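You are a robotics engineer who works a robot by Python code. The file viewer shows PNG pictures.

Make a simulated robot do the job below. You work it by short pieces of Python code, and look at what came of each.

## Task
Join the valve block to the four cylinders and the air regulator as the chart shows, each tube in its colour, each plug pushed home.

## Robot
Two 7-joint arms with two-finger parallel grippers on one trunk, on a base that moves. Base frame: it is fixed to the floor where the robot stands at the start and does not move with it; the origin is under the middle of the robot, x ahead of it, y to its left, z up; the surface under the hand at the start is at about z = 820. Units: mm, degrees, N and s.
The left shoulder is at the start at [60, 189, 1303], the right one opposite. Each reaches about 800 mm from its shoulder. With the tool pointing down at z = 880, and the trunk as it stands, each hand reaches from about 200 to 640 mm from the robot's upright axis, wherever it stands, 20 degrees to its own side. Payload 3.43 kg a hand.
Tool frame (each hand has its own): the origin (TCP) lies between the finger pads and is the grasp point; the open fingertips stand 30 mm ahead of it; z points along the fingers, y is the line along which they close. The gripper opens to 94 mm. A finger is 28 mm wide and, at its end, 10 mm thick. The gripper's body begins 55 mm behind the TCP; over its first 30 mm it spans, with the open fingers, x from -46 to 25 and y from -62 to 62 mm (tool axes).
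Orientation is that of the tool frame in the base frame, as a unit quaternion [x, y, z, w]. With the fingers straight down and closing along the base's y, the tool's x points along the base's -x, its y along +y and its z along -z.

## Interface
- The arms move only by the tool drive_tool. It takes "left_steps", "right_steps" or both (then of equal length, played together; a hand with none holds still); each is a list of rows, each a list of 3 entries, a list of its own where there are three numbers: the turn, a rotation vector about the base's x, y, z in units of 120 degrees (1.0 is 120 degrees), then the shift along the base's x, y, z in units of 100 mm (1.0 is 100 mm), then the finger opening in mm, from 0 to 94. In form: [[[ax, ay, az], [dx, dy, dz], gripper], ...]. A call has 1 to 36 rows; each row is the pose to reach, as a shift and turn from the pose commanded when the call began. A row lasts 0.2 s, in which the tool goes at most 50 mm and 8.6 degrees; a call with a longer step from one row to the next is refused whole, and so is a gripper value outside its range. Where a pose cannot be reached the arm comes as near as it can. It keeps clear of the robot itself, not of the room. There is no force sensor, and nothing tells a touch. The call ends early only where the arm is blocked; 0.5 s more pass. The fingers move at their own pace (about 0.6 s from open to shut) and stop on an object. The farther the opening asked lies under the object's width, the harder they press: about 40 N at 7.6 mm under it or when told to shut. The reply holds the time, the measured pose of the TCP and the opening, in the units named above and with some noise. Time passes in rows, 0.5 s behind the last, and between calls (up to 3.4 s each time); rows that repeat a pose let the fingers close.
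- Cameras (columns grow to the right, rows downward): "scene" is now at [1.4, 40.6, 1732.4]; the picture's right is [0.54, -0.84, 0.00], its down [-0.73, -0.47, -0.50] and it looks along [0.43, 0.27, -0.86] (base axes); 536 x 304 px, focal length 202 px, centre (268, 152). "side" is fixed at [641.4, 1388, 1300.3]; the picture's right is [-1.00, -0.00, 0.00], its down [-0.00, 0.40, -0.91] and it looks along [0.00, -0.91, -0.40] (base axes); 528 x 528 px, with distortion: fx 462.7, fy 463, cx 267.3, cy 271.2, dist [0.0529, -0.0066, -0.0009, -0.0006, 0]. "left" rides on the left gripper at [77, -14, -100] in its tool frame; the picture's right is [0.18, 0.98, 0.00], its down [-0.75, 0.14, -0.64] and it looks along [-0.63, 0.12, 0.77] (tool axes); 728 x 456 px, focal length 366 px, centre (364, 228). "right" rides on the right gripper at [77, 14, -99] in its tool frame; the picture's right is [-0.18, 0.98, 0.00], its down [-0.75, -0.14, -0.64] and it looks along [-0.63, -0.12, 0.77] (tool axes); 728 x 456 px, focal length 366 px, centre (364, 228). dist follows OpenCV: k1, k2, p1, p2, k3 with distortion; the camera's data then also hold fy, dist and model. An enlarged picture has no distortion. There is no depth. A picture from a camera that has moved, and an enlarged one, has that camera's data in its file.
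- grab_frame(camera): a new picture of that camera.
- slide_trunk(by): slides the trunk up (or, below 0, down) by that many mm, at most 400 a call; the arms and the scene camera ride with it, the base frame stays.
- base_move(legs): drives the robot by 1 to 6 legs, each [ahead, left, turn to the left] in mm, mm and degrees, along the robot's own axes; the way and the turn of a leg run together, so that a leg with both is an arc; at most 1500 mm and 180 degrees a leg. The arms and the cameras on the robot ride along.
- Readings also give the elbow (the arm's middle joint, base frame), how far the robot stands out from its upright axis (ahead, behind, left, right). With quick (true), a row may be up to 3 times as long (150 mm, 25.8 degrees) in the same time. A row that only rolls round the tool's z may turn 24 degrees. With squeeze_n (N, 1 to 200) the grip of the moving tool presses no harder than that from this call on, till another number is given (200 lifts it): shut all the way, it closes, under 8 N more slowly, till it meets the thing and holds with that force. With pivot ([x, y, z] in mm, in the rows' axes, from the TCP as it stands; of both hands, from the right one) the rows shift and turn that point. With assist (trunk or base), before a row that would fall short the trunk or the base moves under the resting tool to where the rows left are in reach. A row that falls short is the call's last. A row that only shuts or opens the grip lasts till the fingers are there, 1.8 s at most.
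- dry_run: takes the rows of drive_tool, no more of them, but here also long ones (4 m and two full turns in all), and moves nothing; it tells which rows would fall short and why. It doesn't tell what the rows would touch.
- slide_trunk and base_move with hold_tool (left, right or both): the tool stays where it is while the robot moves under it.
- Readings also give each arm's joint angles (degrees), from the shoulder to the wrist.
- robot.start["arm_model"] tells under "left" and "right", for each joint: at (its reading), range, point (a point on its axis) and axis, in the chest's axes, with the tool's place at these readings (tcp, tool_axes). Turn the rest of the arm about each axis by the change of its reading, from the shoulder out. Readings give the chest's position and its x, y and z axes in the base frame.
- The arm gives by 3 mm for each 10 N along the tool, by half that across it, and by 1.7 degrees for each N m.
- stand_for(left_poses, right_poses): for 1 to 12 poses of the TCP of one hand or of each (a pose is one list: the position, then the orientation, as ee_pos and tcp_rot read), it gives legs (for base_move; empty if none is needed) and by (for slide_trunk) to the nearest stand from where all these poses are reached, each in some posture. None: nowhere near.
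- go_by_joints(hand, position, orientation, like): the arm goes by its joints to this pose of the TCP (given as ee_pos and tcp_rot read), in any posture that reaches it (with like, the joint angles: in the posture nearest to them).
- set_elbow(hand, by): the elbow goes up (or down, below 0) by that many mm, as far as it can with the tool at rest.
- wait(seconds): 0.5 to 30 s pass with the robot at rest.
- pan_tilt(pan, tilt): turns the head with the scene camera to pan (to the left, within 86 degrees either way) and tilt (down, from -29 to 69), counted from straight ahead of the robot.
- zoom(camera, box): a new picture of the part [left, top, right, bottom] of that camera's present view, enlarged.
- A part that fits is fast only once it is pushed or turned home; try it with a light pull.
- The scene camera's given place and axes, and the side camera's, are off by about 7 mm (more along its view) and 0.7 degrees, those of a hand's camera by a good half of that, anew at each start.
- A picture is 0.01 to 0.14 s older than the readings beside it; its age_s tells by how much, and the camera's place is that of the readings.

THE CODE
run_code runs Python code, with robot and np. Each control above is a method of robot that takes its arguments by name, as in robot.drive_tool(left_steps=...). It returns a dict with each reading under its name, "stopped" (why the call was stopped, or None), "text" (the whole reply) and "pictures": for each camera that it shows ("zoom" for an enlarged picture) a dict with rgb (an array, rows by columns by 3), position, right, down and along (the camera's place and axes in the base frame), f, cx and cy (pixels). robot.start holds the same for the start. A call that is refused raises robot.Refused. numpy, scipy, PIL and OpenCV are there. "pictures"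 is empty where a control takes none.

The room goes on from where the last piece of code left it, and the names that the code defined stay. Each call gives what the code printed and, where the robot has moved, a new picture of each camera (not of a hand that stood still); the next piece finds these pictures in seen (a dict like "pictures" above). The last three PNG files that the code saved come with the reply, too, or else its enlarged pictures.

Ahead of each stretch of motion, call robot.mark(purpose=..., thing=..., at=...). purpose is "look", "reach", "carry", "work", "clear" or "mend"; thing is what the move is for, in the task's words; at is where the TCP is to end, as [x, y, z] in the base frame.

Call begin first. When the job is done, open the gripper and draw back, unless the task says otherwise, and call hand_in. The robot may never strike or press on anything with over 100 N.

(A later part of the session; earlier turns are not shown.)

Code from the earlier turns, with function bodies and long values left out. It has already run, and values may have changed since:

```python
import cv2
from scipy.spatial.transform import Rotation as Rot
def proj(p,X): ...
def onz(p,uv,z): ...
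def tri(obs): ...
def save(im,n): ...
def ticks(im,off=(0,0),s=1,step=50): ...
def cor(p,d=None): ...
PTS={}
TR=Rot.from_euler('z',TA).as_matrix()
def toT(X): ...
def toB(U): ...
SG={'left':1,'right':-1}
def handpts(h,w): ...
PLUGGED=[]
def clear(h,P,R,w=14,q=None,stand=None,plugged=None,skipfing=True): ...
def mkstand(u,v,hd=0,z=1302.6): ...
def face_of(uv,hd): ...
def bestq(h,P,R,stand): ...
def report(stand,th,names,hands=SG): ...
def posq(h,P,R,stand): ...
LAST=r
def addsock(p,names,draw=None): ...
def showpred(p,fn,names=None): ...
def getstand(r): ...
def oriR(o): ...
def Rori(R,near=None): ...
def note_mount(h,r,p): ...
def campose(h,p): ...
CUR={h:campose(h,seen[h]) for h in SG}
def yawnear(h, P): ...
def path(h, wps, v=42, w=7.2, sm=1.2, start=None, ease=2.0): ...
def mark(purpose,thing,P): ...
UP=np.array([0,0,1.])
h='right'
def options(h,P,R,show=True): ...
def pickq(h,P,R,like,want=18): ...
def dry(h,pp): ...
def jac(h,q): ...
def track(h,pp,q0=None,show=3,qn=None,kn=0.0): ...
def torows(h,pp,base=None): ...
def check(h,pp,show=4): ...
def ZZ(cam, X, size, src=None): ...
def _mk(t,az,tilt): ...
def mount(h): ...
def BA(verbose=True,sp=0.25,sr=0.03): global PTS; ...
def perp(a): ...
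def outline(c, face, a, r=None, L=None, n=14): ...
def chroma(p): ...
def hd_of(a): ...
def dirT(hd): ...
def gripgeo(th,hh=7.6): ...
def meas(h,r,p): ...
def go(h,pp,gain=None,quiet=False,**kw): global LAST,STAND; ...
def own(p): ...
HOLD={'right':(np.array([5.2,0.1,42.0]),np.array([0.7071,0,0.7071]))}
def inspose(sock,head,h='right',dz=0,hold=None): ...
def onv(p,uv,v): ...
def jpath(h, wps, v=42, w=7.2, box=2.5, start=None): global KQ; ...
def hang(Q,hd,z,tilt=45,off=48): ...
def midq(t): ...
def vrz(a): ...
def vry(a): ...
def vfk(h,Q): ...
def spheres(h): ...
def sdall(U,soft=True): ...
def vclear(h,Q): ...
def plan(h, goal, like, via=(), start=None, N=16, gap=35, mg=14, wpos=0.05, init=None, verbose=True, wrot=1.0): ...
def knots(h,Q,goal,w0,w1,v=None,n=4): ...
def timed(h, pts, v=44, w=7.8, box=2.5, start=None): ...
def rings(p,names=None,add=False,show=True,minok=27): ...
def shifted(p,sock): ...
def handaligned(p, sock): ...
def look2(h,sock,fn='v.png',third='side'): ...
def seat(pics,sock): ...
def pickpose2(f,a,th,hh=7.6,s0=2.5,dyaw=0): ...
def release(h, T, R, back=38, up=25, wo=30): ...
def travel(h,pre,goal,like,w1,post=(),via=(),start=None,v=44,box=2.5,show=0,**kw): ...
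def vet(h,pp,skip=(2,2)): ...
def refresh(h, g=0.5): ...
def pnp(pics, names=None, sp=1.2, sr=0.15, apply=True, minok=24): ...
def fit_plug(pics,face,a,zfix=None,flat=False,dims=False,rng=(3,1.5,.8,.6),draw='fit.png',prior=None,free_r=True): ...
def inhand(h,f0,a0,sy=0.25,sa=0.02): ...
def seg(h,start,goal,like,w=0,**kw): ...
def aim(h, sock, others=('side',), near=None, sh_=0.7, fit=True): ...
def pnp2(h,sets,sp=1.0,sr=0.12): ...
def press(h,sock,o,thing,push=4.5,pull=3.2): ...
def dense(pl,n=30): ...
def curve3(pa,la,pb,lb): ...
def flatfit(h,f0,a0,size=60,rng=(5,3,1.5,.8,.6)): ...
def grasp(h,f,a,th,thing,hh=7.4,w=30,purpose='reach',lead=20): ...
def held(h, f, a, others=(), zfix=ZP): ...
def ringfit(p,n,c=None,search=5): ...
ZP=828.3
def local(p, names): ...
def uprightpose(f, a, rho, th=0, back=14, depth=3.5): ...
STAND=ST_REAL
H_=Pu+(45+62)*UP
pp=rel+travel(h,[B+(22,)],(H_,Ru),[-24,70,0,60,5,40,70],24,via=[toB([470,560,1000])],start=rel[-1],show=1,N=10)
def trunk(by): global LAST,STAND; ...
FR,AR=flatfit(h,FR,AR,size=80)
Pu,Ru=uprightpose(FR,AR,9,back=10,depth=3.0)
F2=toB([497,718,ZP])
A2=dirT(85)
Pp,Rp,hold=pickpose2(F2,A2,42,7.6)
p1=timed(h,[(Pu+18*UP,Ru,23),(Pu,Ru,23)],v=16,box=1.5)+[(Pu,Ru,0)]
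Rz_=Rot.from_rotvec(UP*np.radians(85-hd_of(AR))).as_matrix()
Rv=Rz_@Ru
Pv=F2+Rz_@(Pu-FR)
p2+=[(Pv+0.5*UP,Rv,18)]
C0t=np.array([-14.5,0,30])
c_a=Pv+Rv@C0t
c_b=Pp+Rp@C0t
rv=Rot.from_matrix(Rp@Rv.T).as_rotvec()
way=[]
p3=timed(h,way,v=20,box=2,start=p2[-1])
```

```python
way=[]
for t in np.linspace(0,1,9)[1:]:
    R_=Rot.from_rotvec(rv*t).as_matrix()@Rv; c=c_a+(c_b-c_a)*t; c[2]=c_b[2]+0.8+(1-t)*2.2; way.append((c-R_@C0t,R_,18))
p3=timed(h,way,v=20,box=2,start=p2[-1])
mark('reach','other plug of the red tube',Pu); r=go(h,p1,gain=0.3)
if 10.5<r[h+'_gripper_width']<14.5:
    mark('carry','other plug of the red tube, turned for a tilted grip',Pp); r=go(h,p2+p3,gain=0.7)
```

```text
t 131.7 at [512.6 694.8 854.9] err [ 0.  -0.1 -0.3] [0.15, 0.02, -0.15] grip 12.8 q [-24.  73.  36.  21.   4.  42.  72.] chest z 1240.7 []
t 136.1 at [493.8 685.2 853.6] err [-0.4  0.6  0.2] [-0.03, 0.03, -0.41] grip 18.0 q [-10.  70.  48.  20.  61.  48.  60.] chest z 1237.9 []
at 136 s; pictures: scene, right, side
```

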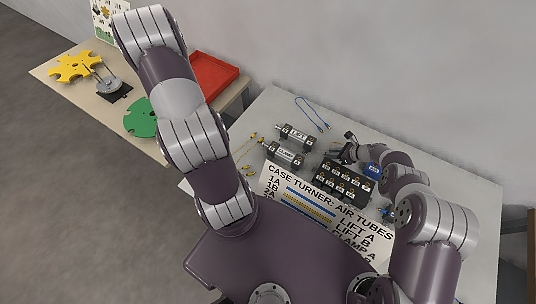

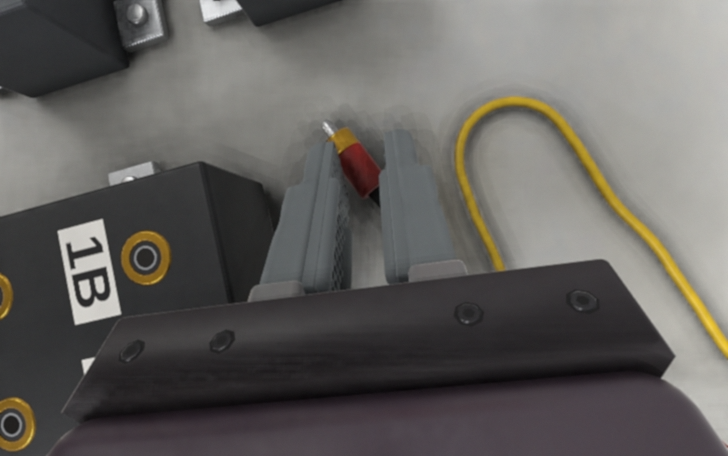

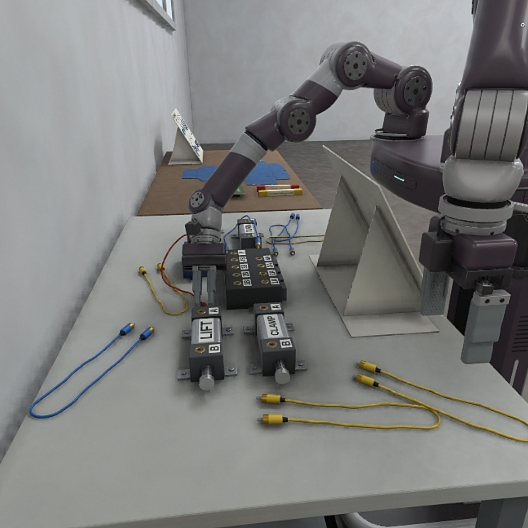

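```python
f,a=flatfit(h,toB([487,720,ZP]),dirT(112),size=70,rng=(4,2.5,1.5,.8))
P,R=CUR[h]; print('in tool',(f-P)@R,(a@R).round(2).tolist(),'C0',toT(P+R@C0t))
z1=ZZ('side',f-14*a,60); save(z1['rgb'],'v1.png')
```

```text
plug [486.2 721.1 828.3] 114.0 [np.float64(-0.14)] (26, 0.46)
in tool [  9.1 -10.9  42.2] [0.65, -0.49, 0.58] C0 [494.7 694.4 821.6]
at 136 s; pictures: fit.png, v1.png
```

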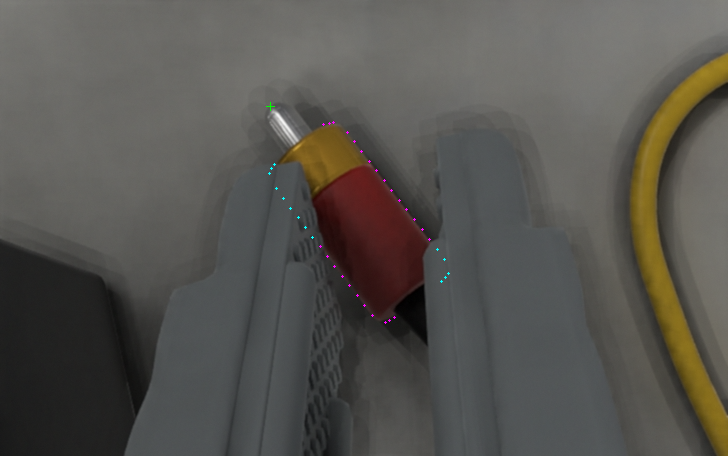

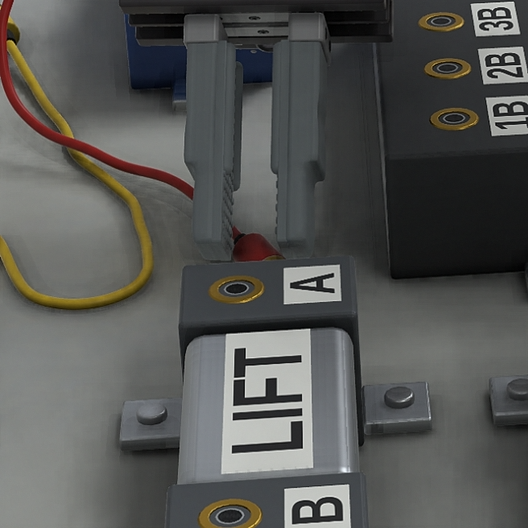

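```python
FR,AR=f,a
def pickmis(f,a,th,dyaw,hh=7.6,roll=0):
    # like pickpose2, but turned by dyaw about the middle of the contact line
    Pp,Rp,hold=pickpose2(f,a,th,hh); c=f-(29*np.cos(np.radians(th))+1.0)*a
    M=Rot.from_rotvec(UP*np.radians(dyaw)).as_matrix(); M=Rot.from_rotvec(M@a*np.radians(roll)).as_matrix()@M
    return c+M@(Pp-c),M@Rp,hold
for th in (38,42):
    for dy in (-20,-15,-10,-5):
        for roll in (0,-5):
            Pp,Rp,hold=pickmis(FR,AR,th,dy,roll=roll); q,m=posq(h,Pp,Rp,STAND)
            print(th,dy,roll,None if q is None else q.round(),round(m),Rori(Rp).round())
```

```text
38 -20 0 [-11.  88.   1.  55.  57.  47.  53.] 8 [-3. 38. 94.]
38 -20 -5 [-12.  83.   7.  58.  65.  42.  42.] 13 [ 2. 38. 96.]
38 -15 0 [-11.  90.   2.  49.  52.  52.  55.] 3 [-6. 38. 99.]
38 -15 -5 [-11.  83.  11.  50.  58.  46.  45.] 9 [ -2.  38. 101.]
38 -10 0 [-11.  95.  -4.  44.  47.  57.  56.] -2 [ -9.  37. 104.]
38 -10 -5 [-11.  91.  -3.  54.  54.  50.  45.] 5 [ -5.  38. 106.]
38 -5 0 [-11.  99.  -3.  34.  43.  63.  58.] -8 [-12.  36. 109.]
38 -5 -5 [-11.  96.  -7.  50.  49.  55.  47.] 0 [ -8.  37. 111.]
42 -20 0 [-10.  88.   3.  52.  60.  50.  50.] 5 [-3. 42. 94.]
42 -20 -5 [-10.  84.   8.  56.  67.  45.  39.] 10 [ 1. 42. 96.]
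42 -15 0 [-10.  93.  -0.  48.  55.  55.  52.] 0 [-7. 41. 99.]
42 -15 -5 [-10.  86.   9.  49.  61.  50.  42.] 5 [ -3.  42. 101.]
42 -10 0 [-10.  95.   3.  36.  50.  61.  55.] -6 [-10.  41. 104.]
42 -10 -5 [-10.  90.   6.  44.  56.  55.  45.] 0 [ -6.  42. 106.]
42 -5 0 [-10. 103.  -1.  24.  45.  69.  59.] -14 [-14.  40. 109.]
42 -5 -5 [-10.  97.  -3.  42.  51.  60.  46.] -5 [-10.  41. 111.]
at 136 s; pictures: none, as the robot has not moved
```

```python
Pp,Rp,hold=pickmis(FR,AR,40,-17,hh=7.3,roll=-3); print(clear(h,Pp,Rp,18),toT(Pp+Rp@C0t))
pp=timed(h,[(Pp,Rp,18)],v=8,box=1.5)+[(Pp,Rp,0)]
if 'every row' in dry(h,pp)['text']:
    mark('reach','other plug of the red tube',Pp); r=go(h,pp,gain=0.4)
    zg=own(ZZ(h,FR-14*AR,60))
```

```text
{'fing': (21, 'block'), 'body': (7, 'block'), 'cam': (113, 'block'), 'wrist': (56, 'block')} [496.1 698.4 821. ]
DRY: every row is in reach
t 138.5 at [495.5 689.9 853. ] err [ 0.2 -0.6 -0.6] [0.27, -0.04, -0.1] grip 12.8 q [-11.  78.  37.  21.  54.  53.  56.] chest z 1239.1 []
at 139 s; pictures: scene, right, side, 424_zoom.png
```

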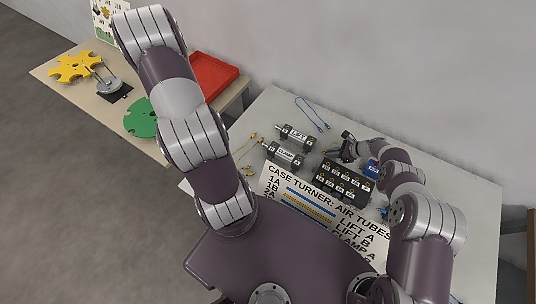

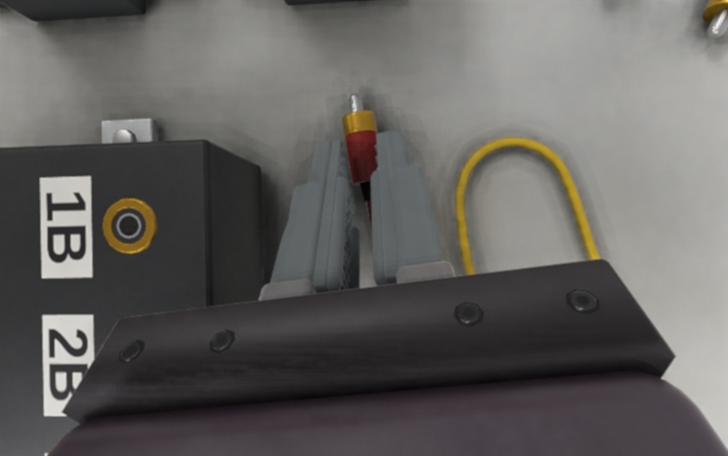

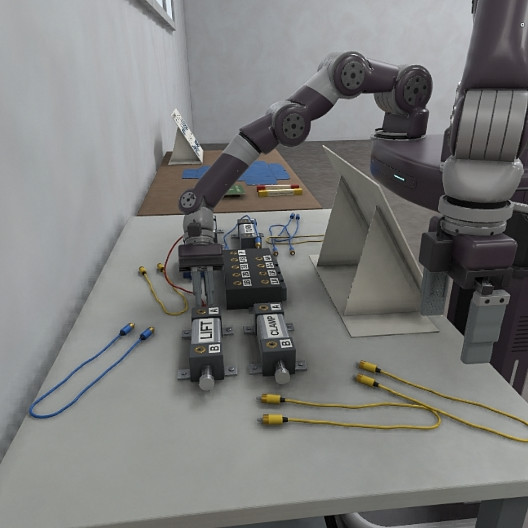

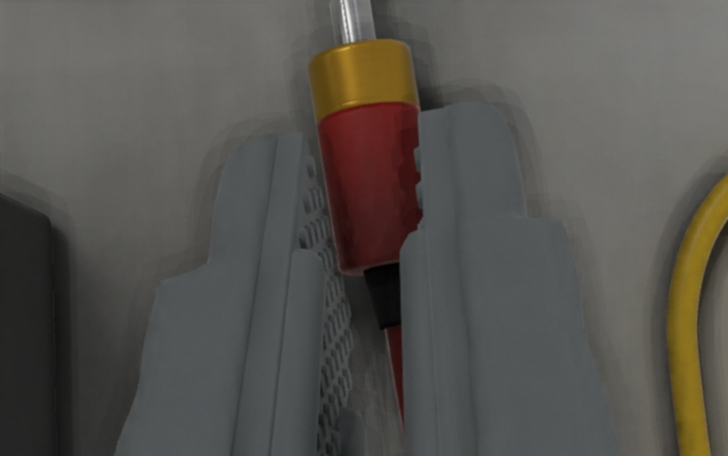

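```python
P,R=CUR[h]; g=P+R@(hold[0]+7*hold[1]); a0=R@hold[1]
pnp2(h,[(own(ZZ(h,PTS['1B'],60)),['1B'])]); P,R=CUR[h]
zg=own(ZZ(h,g-12*a0,60)); z1=local(ZZ('side',g-10*a0,60),['LIFTA']); z3=local(ZZ('scene',g-10*a0,60),['1B'])
pr=lambda f_,a_:np.r_[(((f_-P)@R)[1]-0.1)/1.0,(a_@R)[1]/0.03]
for pics in ([zg],[zg,z3],[zg,z1,z3]):
    f,a,b,qq=fit_plug(pics,g,a0,rng=(3,2,1,.6),prior=pr); print(toT(f),round(hd_of(a),1),np.degrees(np.arcsin(a[2])).round(1),b,qq,'in tool',(f-P)@R,(a@R).round(3).tolist())
```

```text
pnp [('1B', 0.989)] shift [-0.55, -0.32, 0.39] turn [0.0, 0.0, 0.01] res 0.0
[490.8 731.2 825.3] 98.2 -5.8 [np.float64(-0.12)] (28, 0.34) in tool [13.9 -0.6 48.5] [0.697, -0.028, 0.717]
[491.  730.8 828.2] 97.8 -0.3 [np.float64(-0.25), np.float64(-0.28)] (51, 0.29) in tool [15.4 -0.4 46. ] [0.761, -0.015, 0.648]
[491.  730.8 828.5] 97.7 1.9 [np.float64(-0.23), np.float64(-0.4), np.float64(-0.31)] (62, 0.34) in tool [15.6 -0.3 45.8] [0.786, -0.011, 0.618]
at 139 s; pictures: fit.png
```

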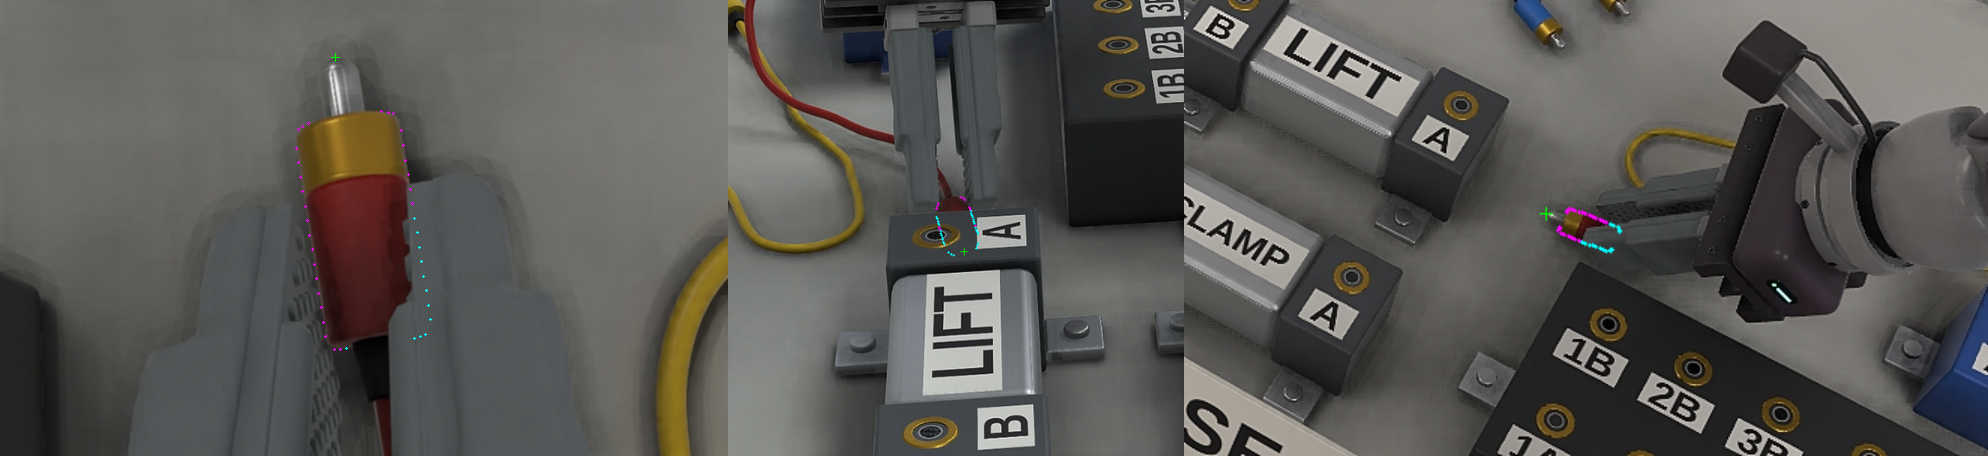

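```python
FR,AR=toB([491,730.8,ZP]),dirT(97.5)
Pn=P+AR*10.5; print(toT(Pn+R@C0t))
pp=[(P,R,16),(P+AR*6,R,16),(Pn,R,16),(Pn,R,0)]
if 'every row' in dry(h,pp)['text']:
    mark('mend','other plug of the red tube, deeper grip',Pn); r=go(h,pp,gain=0.4)
    pnp2(h,[(own(ZZ(h,PTS['1B'],60)),['1B'])]); P,R=CUR[h]
    zg=own(ZZ(h,FR-12*AR,60)); z3=local(ZZ('scene',FR-10*AR,60),['1B'])
    f,a,b,qq=fit_plug([zg,z3],FR,AR,rng=(5,3,2,1,.6),prior=pr); print(toT(f),round(hd_of(a),1),np.degrees(np.arcsin(a[2])).round(1),b,qq,'in tool',(f-P)@R,(a@R).round(3).tolist())
```

```text
[494.3 708.4 821.2]
DRY: every row is in reach
t 140.1 at [494.3 700.6 853.3] err [ 1.7  1.5 -0.3] [-0.14, 0.27, -0.02] grip 12.8 q [-12.  78.  36.  21.  53.  53.  58.] chest z 1239.1 []
pnp [('1B', 0.985)] shift [-0.55, -0.06, 0.4] turn [-0.0, 0.0, -0.0] res 0.0
[490.8 735.3 828.8] 97.9 -3.5 [np.float64(-0.1), np.float64(-0.32)] (26, 0.58) in tool [10.7 -0.  41.6] [0.725, -0.02, 0.688]
at 140 s; pictures: scene, right, side, fit.png
```

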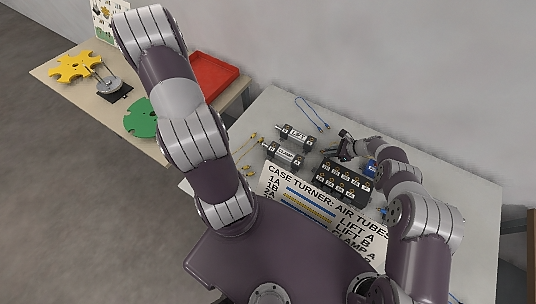

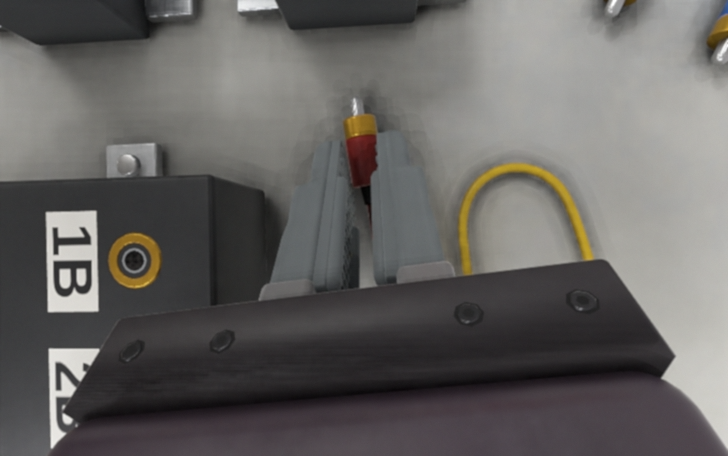

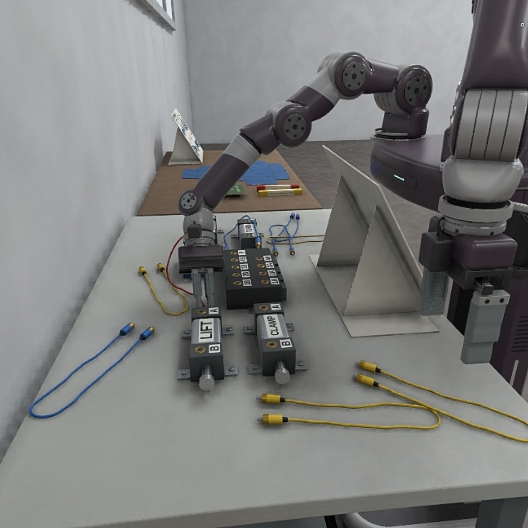

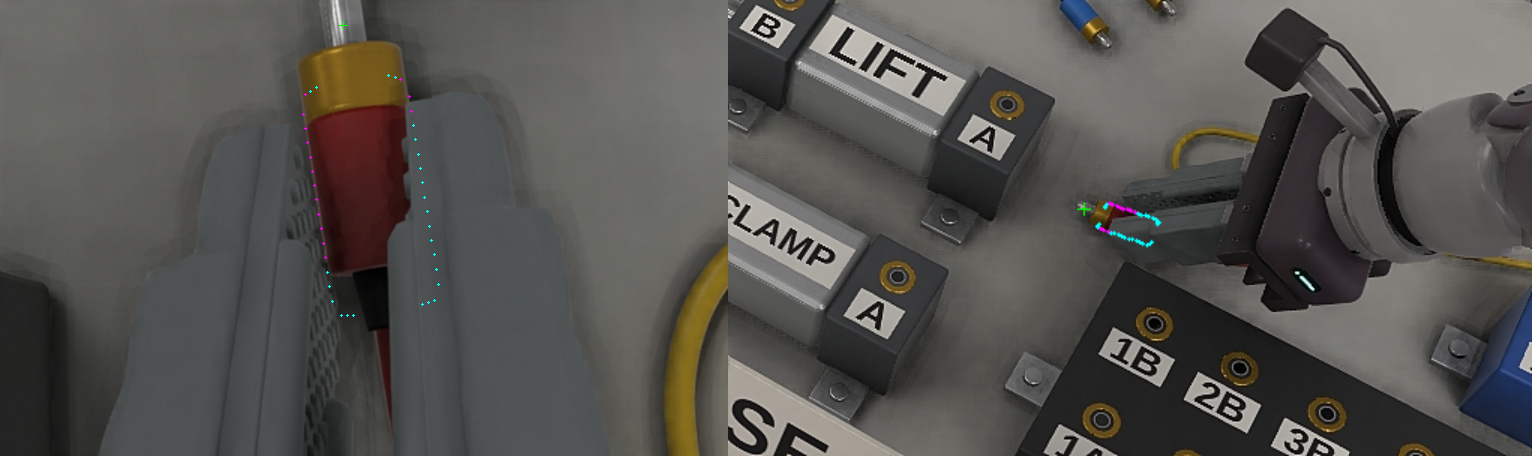

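```python
f0=toB([490.3,739.5,ZP]); zg=own(ZZ(h,f0-12*AR,60))
f,a,b,qq=fit_plug([zg,z3],f0,AR,rng=(2,1,.6),prior=pr); print(toT(f),round(hd_of(a),1),np.degrees(np.arcsin(a[2])).round(1),b,qq,'in tool',(f-P)@R,(a@R).round(3).tolist())
ft,at=(f-P)@R,a@R; s_=(ft-C0t)@at; hh_=np.linalg.norm((ft-C0t-s_*at)[[0,2]]); print('s',s_,'hh',hh_,'contact from',s_-hh_*at[0]/at[2])
```

```text
[490.1 740.1 829.4] 97.4 1.2 [np.float64(-0.27), np.float64(-0.25)] (46, 0.34) in tool [14.8 -0.1 44.3] [0.778, -0.008, 0.628]
s 31.736620990713753 hh 7.253678641424213 contact from 22.740641088845052
at 140 s; pictures: fit.png
```

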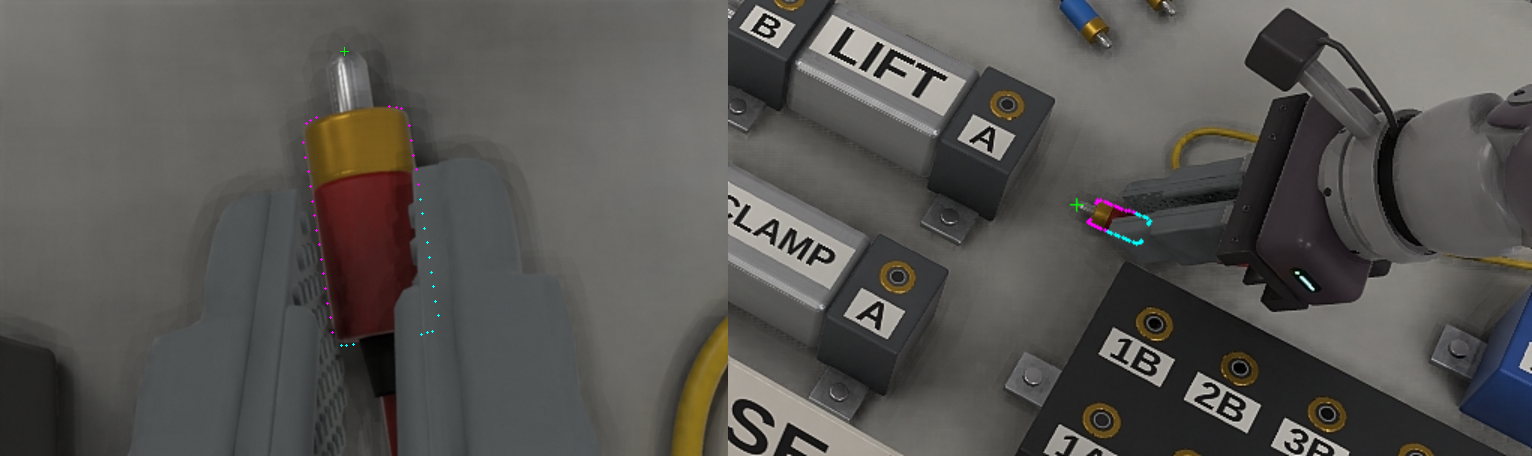

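```python
HOLD[h]=(np.array([14.6,0,44.5]),np.array([0.770,0,0.638]))
Pi,Ri=inspose('P',-58,dz=20); options(h,Pi,Ri)
P,R=CUR[h]
pp=travel(h,[(P+45*UP,R,0,22)],(Pi+25*UP,Ri),[-31,54,35,78,102,-49,-16],0,post=[(Pi,Ri,0,14)],via=[toB([460,660,985]),toB([425,580,990])],N=14,gap=28,show=1,v=34)
if vet(h,pp):
    mark('carry','red tube plug to P',Pi); r=go(h,pp,gain=0.8)
```

```text
(1, -1, 1) [-32.  56.  25.  90. -81.  51. 167.] psi 170 m 4 (31, 'block')
   (-1, 1, -1) [-32.  51.  34.  83. 100. -52. -15.] psi 168 m 60 (31, 'block')
plan cost 238 end q [-32.  49.  30.  89. 101. -52. -16.] margin 9.0 clear 31.0
[[494. 701. 899. -12.  67.  42.  25.  53.  53.  58.]
 [491. 693. 918. -14.  55.  42.  45.  57.  38.  47.]
 [481. 678. 941. -16.  45.  40.  63.  62.  23.  35.]
 [468. 655. 958. -19.  38.  39.  77.  70.   8.  24.]
 [453. 624. 965. -23.  35.  36.  86.  78.  -7.  13.]
 [439. 590. 964. -26.  36.  34.  91.  86. -22.   2.]
 [425. 558. 959. -29.  41.  32.  91.  94. -37.  -7.]
 [409. 531. 955. -32.  49.  30.  89. 101. -52. -16.]]
rows 20 end q [-32.  67.   2. 104.  96. -51.  -9.] margin 2.0 clear 24.0 row 2 sphere 0
DRY: every row is in reach
t 144.8 at [409.5 531.9 929.8] err [ 1.   1.5 -0.7] [0.12, 0.14, -0.06] grip 12.8 q [-32.  70.  -1. 105.  96. -51.  -8.] chest z 1244.6 []
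at 145 s; pictures: scene, right, side
```

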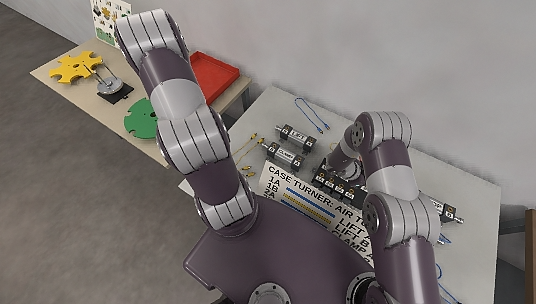

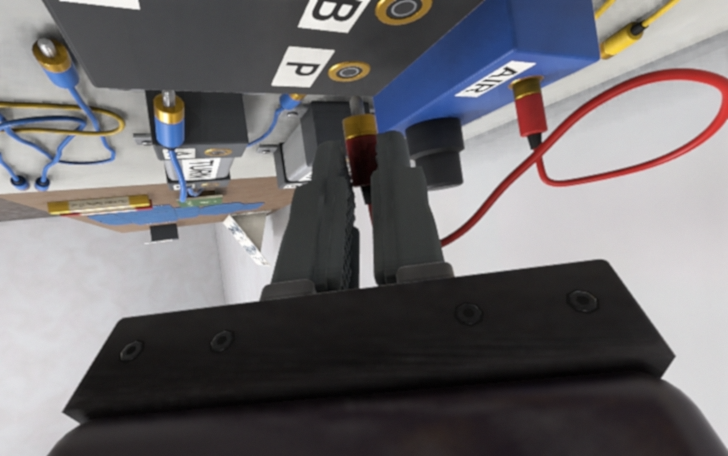

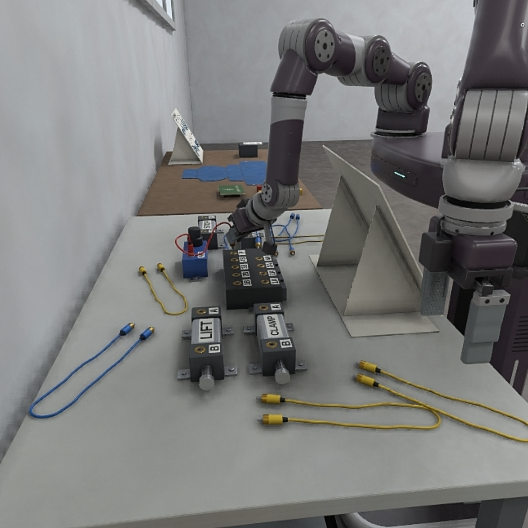

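```python
off,a,off0=aim(h,'P',others=('side',),sh_=1.2)
```

```text
pnp ['P'] shift [0.36, -0.32, 1.11] turn [-0.01, -0.01, 0.0] res 0.1 scales [np.float64(1.028)]
pnp [('P', 1.028), ('TURNA', 1.006), ('4B', 0.985)] shift [0.23, -0.08, 1.2] turn [-0.04, -0.01, 0.01] res 1.2
prior [0.92, 1.14, 20.56] axis [-0.002, 0.001, -1.0]
side ring off [0.54, 0.15] scale 1.009 36 0.24
fit   [1.32, 0.05, 20.01] axis [-0.008, 0.001, -1.0] [np.float64(-0.29), np.float64(-0.44)] (35, 0.4) in tool [14.3, -0.24, 45.72] [0.772, -0.005, 0.636]
at 145 s; pictures: fit.png
```

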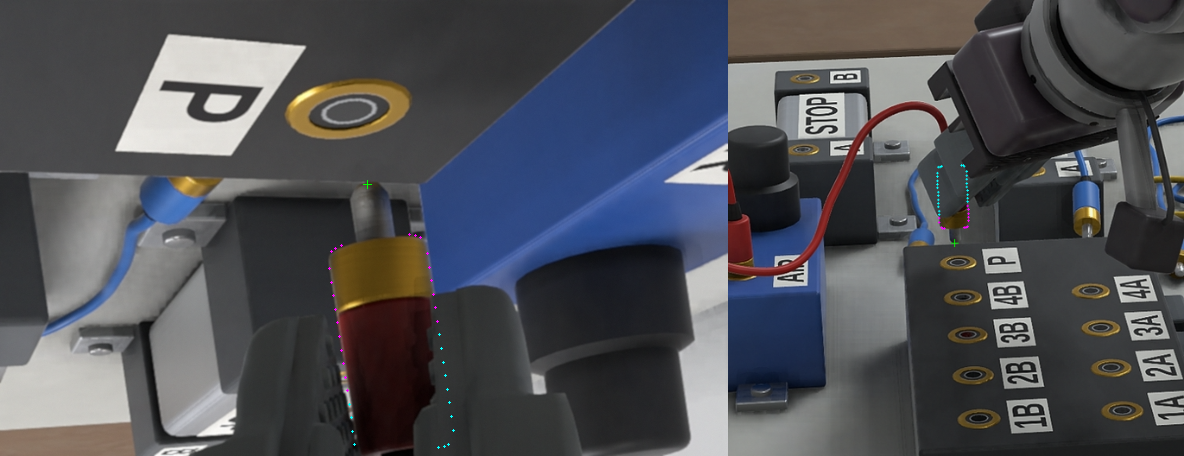

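```python
def lower(h,sock,o,thing,dz=11.5):
    P,R=CUR[h]; HOLD[h]=((PTS[sock]+o-P)@R,HOLD[h][1]); T=P-o
    pp=[(T+z*UP,R,0) for z in (26,20,15) if z<o[2]-2 and z>dz+1]+[(T+dz*UP,R,0)]
    mark('carry',thing+' to '+sock,T+dz*UP); return go(h,pp,gain=0.15)
r=lower(h,'P',off*0.65+off0*0.35,'red tube plug')
```

```text
t 145.4 at [408.7 531.4 922.5] err [ 1.  -0.2  1.1] [0.11, -0.02, 0.14] grip 12.8 q [-32.  71.  -1. 104.  96. -50.  -8.] chest z 1244.6 []
at 145 s; pictures: scene, right, side
```

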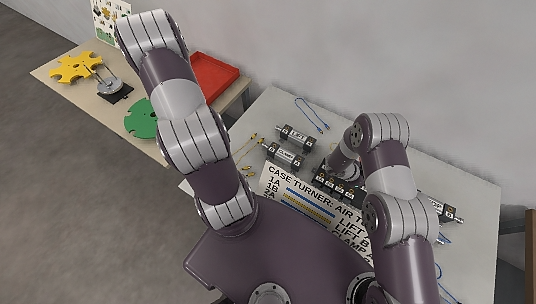

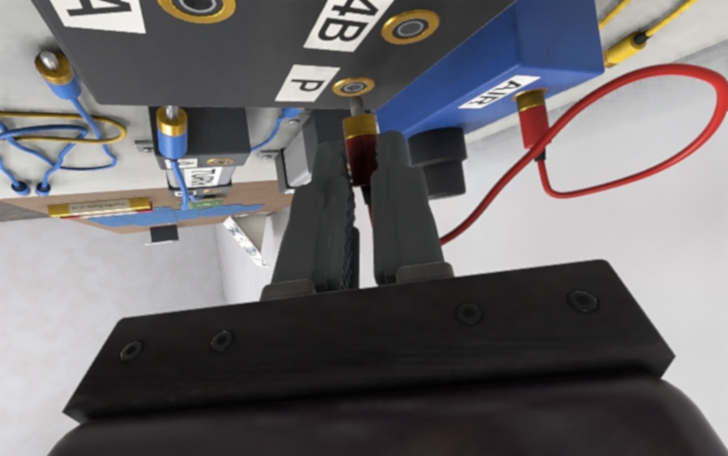

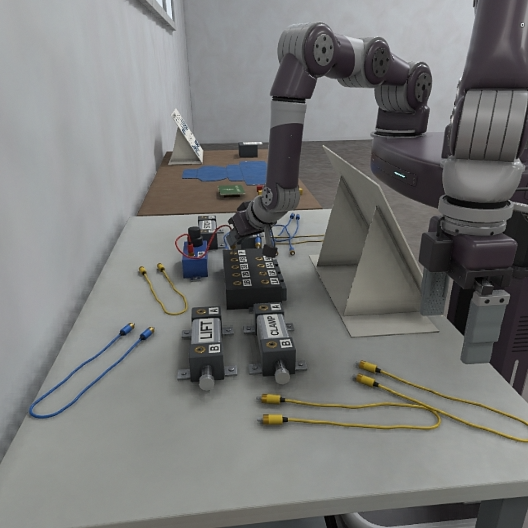

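```python
off,a,off0=aim(h,'P',others=('side',),sh_=1.0)
```

```text
pnp ['P'] shift [0.36, -0.44, 1.71] turn [-0.01, -0.01, 0.0] res 0.2 scales [np.float64(1.041)]
pnp [('P', 1.041), ('TURNA', 1.003), ('4B', 1.034)] shift [0.39, -0.51, 1.7] turn [-0.04, -0.0, 0.01] res 0.9
prior [0.57, -0.51, 13.37] axis [-0.002, 0.001, -1.0]
side ring off [0.52, 0.17] scale 1.01 36 0.25
fit   [0.69, -0.92, 13.25] axis [-0.004, -0.003, -1.0] [np.float64(-0.25), np.float64(-0.43)] (36, 0.54) in tool [14.23, -0.28, 45.68] [0.769, -0.004, 0.64]
at 145 s; pictures: fit.png
```

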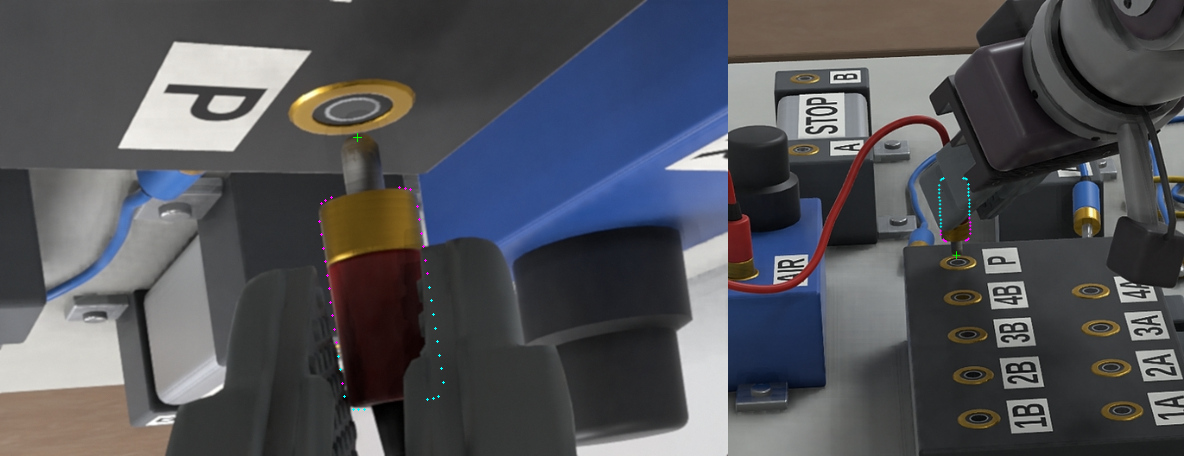

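```python
T,R,ok=press(h,'P',off*0.4+off0*0.6,'red tube plug',pull=2.6)
zh,zsd=look2(h,'P')
```

```text
t 146.9 at [408.5 531.6 906.3] err [-0.   1.5  1.7] [-0.96, -0.92, -0.04] grip 12.8 q [-33.  74.  -1. 102.  95. -52.  -6.] chest z 1245.5 []
pressed: hand is [-0.   1.5 -2.8] from the seat
t 147.7 at [408.5 531.6 913.4] err [ 0.2  1.4 -3. ] [0.16, 0.11, 0.03] grip 12.8 q [-32.  73.  -1. 102.  95. -50.  -7.] chest z 1245.5 []
at 148 s; pictures: scene, right, side, v.png
```

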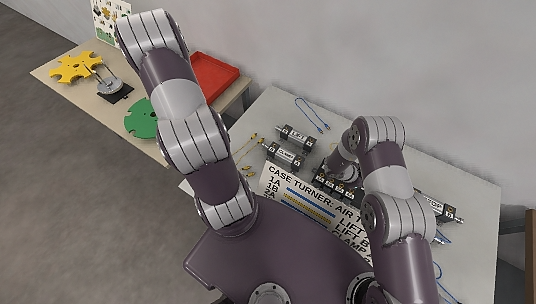

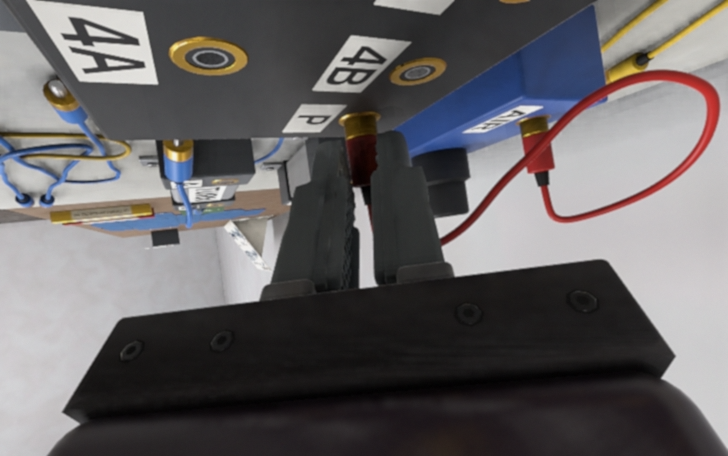

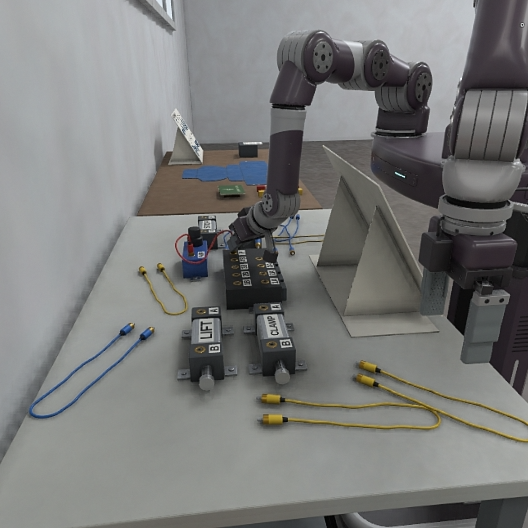

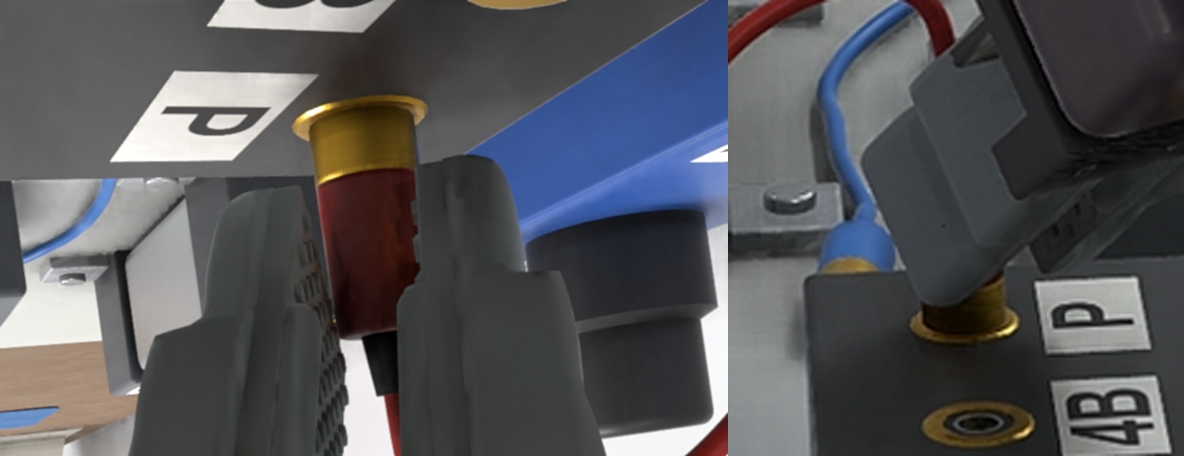

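```python
PLUGGED.append('P'); T=T-0.8*UP
g=toB([345,420,880]); z1=ZZ('side',toB([390,420,860]),150); z2=own(ZZ(h,g,120)); z4=own(ZZ(h,toB([440,430,830]),120))
save(ticks(z1['rgb']),'v1.png'); save(ticks(z2['rgb']),'v2.png'); save(ticks(z4['rgb']),'v3.png')
```

```text
at 148 s; pictures: v1.png, v2.png, v3.png
```

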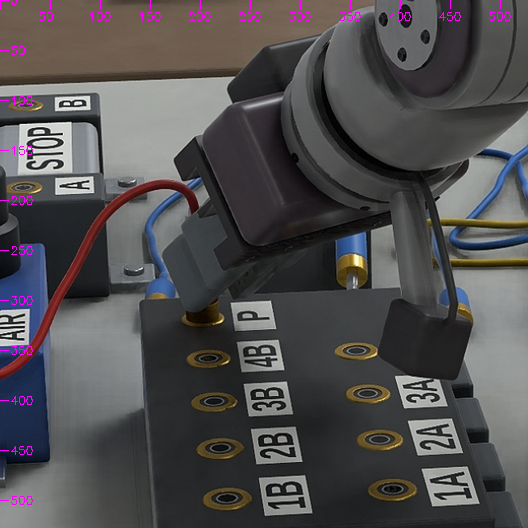

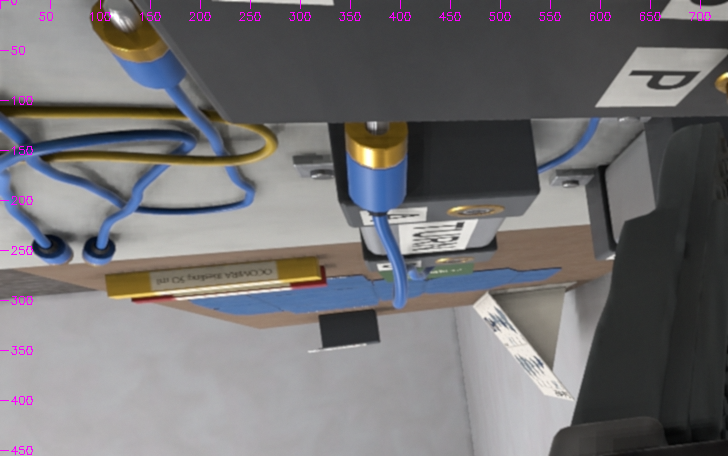

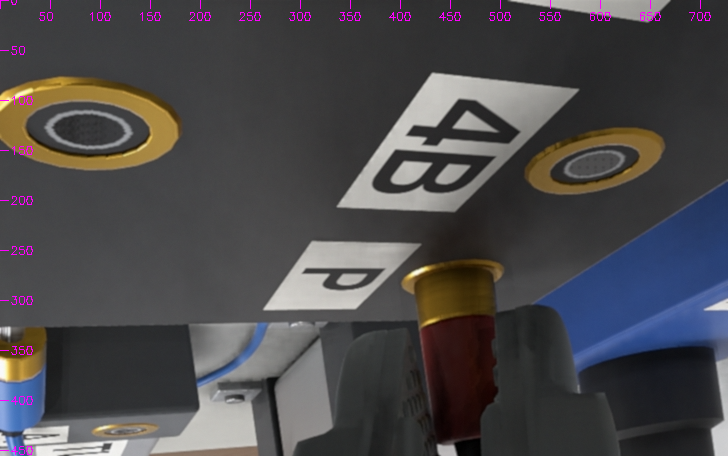

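```python
X,e=tri([(cor(z1),(351,271)),(cor(z2),(377,128))]); print(toT(X),e)
a0=dirT(85)*np.cos(.4)-UP*np.sin(.4)
f,a,b,qq=fit_plug([z1,z2],X,a0,rng=(3,2,1,.6)); print(toT(f),round(hd_of(a),1),np.degrees(np.arcsin(a[2])).round(1),b,qq,toT(f-36*a))
```

```text
[352.9 442.7 863.1] [0.1, 0.1]
[353.1 448.3 862.6] 85.1 -23.8 [np.float64(-0.06), np.float64(-0.17)] (67, 0.63) [350.3 415.5 877.1]
at 148 s; pictures: fit.png
```

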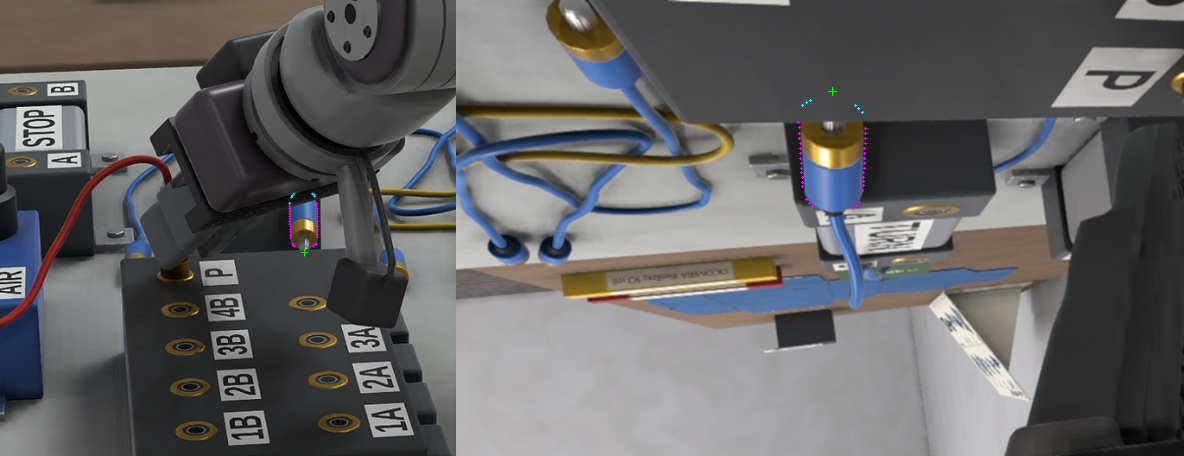

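```python
FB,AB=f-2*dirT(85),a
Pp,Rp,hold=pickpose2(FB,AB,52,9); Hov=Pp+45*UP; options(h,Pp,Rp); print(clear(h,Pp,Rp,30))
rel,B=release(h,T,R,back=42,up=18)
pp=rel+travel(h,[B+(22,)],(Hov+20*UP,Rp),[20,60,30,90,70,28,0],32,post=[(Hov,Rp,32,18)],via=[toB([365,520,1000])],start=rel[-1],show=1,N=12)
if vet(h,pp,(5,1)):
    mark('mend','blue tube plug that came out',Hov); r=go(h,pp,gain=0.8)
```

```text
(1, 1, 1) [ 23.  59.  13. 102.  63.  31.  11.] psi 174 m 24 (12, 'turn')
   (-1, -1, -1) [  23.   33.   67.   60. -134.  -39. -149.] psi 160 m 23 (12, 'turn')
{'fing': (12, 'turn'), 'body': (55, 'turn'), 'cam': (124, 'pP'), 'wrist': (104, 'turn')}
plan cost 176 end q [ 23.  60. -11. 121.  57.  32.  18.] margin 15.0 clear 33.0
[[391. 559. 956. -37.  70. -10. 112. 102. -51. -10.]
 [369. 562. 967. -34.  61. -10. 122.  99. -37.  -4.]
 [359. 534. 976. -24.  54. -10. 129.  92. -24.   0.]
 [359. 506. 977. -12.  51. -10. 132.  84. -10.   5.]
 [360. 479. 972.  -0.  52. -10. 130.  75.   4.   9.]
 [359. 453. 964.  12.  56. -11. 127.  66.  18.  13.]
 [351. 423. 961.  23.  60. -11. 121.  57.  32.  18.]]
rows 20 end q [ 23.  64. -12. 120.  60.  31.  15.] margin 13.0 clear 18.0 row 5 sphere 0
DRY: every row is in reach
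t 152.3 at [350.2 422.4 938.5] err [-0.8 -0.4 -3. ] [-0.06, 0.11, 0.24] grip 31.8 q [ 22.  61.  -5. 117.  60.  31.  14.] chest z 1245.1 []
at 152 s; pictures: scene, right, side
```

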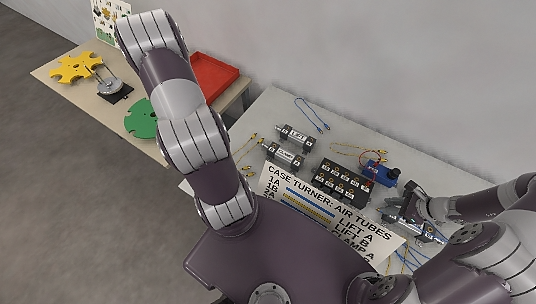

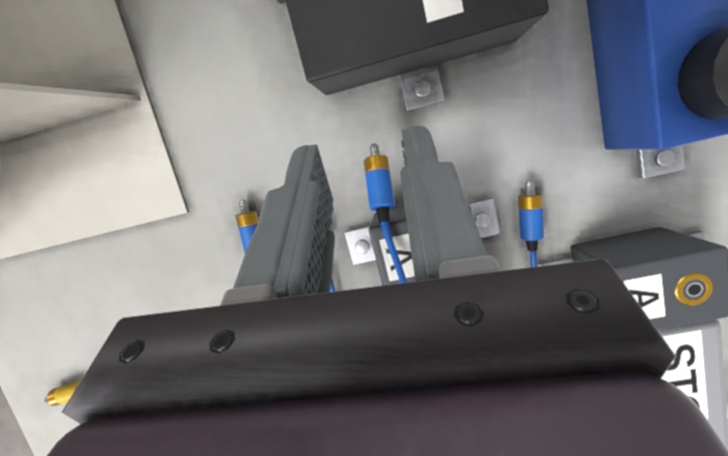

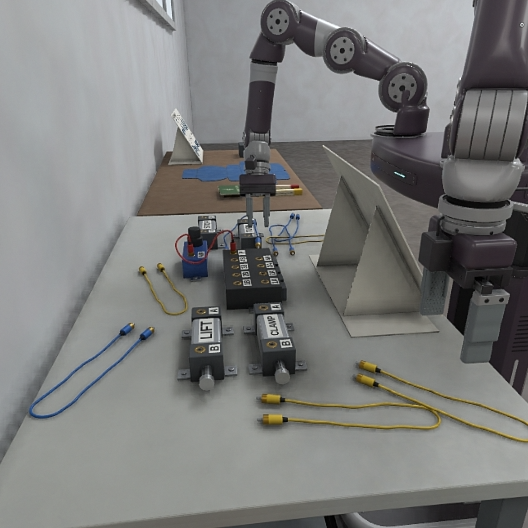

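```python
pnp2(h,[(own(ZZ(h,PTS['STOPA'],60)),['STOPA'])])
zh=own(ZZ(h,FB-14*AB,60)); z1=local(ZZ('side',FB-14*AB,60),['4A','TURNA','4B']); z3=local(ZZ('scene',FB-14*AB,60),['4A','4B'])
f,a,b,qq=fit_plug([zh,z1,z3],FB,AB,rng=(5,3,2,1,.6)); print(toT(f),round(hd_of(a),1),np.degrees(np.arcsin(a[2])).round(1),b,qq)
FB,AB=f,a
p=own(dict(robot.grab_frame(camera=h)['pictures'][h],cam=h))
def fromclick(p,boot,tip,z=None):
    c=cor(p); b=onz(c,boot,ZP if z is None else z); t=onz(c,tip,ZP if z is None else z); a=(t-b)/np.linalg.norm(t-b); print('click length',np.linalg.norm(t-b).round(1),toT(b),round(hd_of(a),1)); return t-9.5*a,a
FF,AF=fromclick(p,(533,252),(530,180))
zf=own(ZZ(h,FF-14*AF,60)); FF,AF,b,qq=fit_plug([zf],FF,AF,zfix=ZP,flat=True,draw='fit2.png'); print(toT(FF),hd_of(AF),b,qq)
```

```text
pnp [('STOPA', 0.992)] shift [-0.96, -0.85, -0.18] turn [-0.01, 0.02, -0.05] res 0.1
[351.9 437.3 858.3] 85.7 -22.4 [np.float64(-0.14), np.float64(0.0), np.float64(-0.22)] (99, 0.48)
click length 46.5 [434.6 355.3 828.3] 83.5
[438.3 392.4 828.3] 83.7539457114173 [np.float64(-0.22)] (40, 0.69)
at 152 s; pictures: fit.png, fit2.png
```

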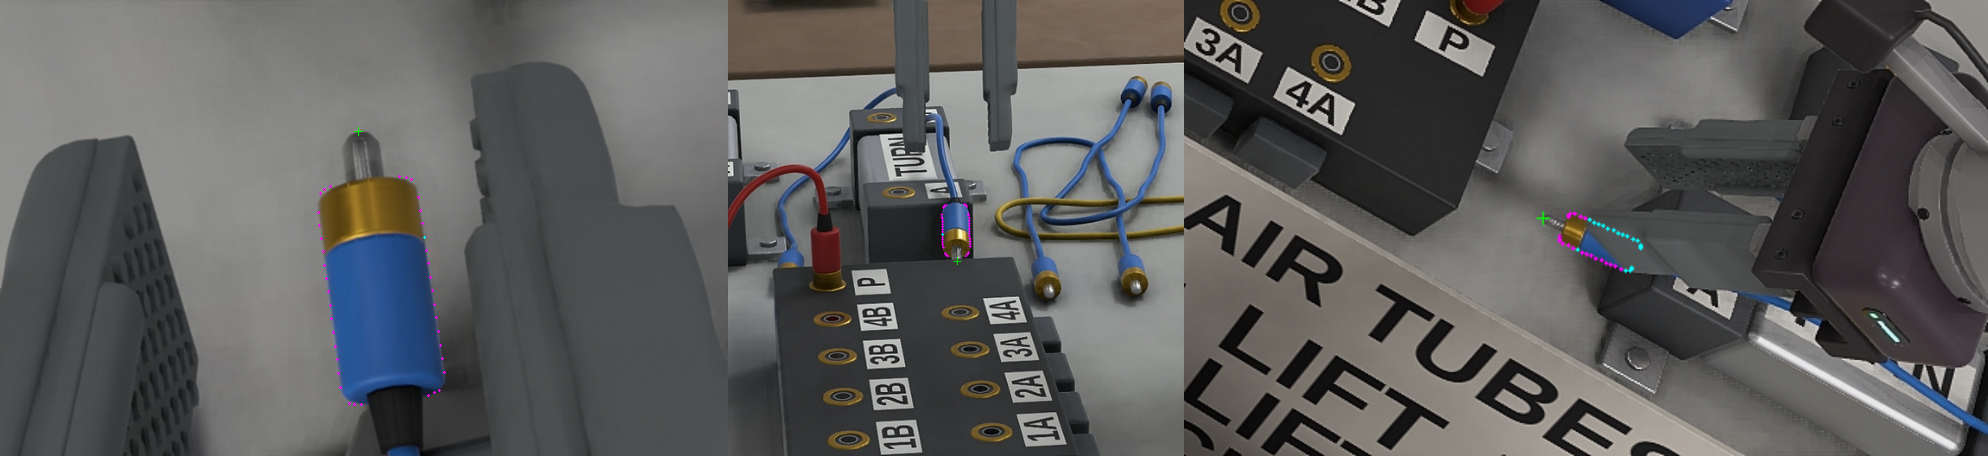

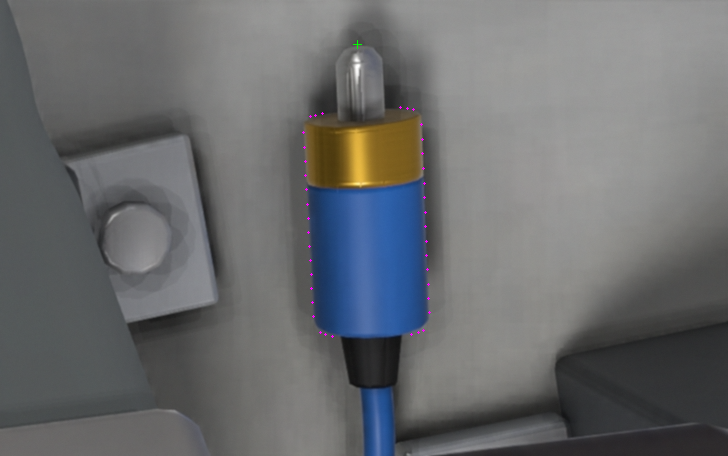

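```python
Pp,Rp,hold=pickpose2(FB,AB,48,7.5); print(clear(h,Pp,Rp,28),toT(Pp+Rp@C0t))
p=own(ZZ(h,toB([352,400,868]),90)); c=cor(p); im=p['rgb'].copy()
for X in [(340,405,869.5),(398,405,869.5)]: cv2.drawMarker(im,tuple(np.round(proj(c,toB(X))).astype(int).tolist()),(255,0,255),0,11,1)
save(im,'v1.png')
```

```text
{'fing': (3, 'turn'), 'body': (56, 'turn'), 'cam': (121, 'pP'), 'wrist': (106, 'turn')} [350.2 414.2 859.7]
at 152 s; pictures: v1.png
```

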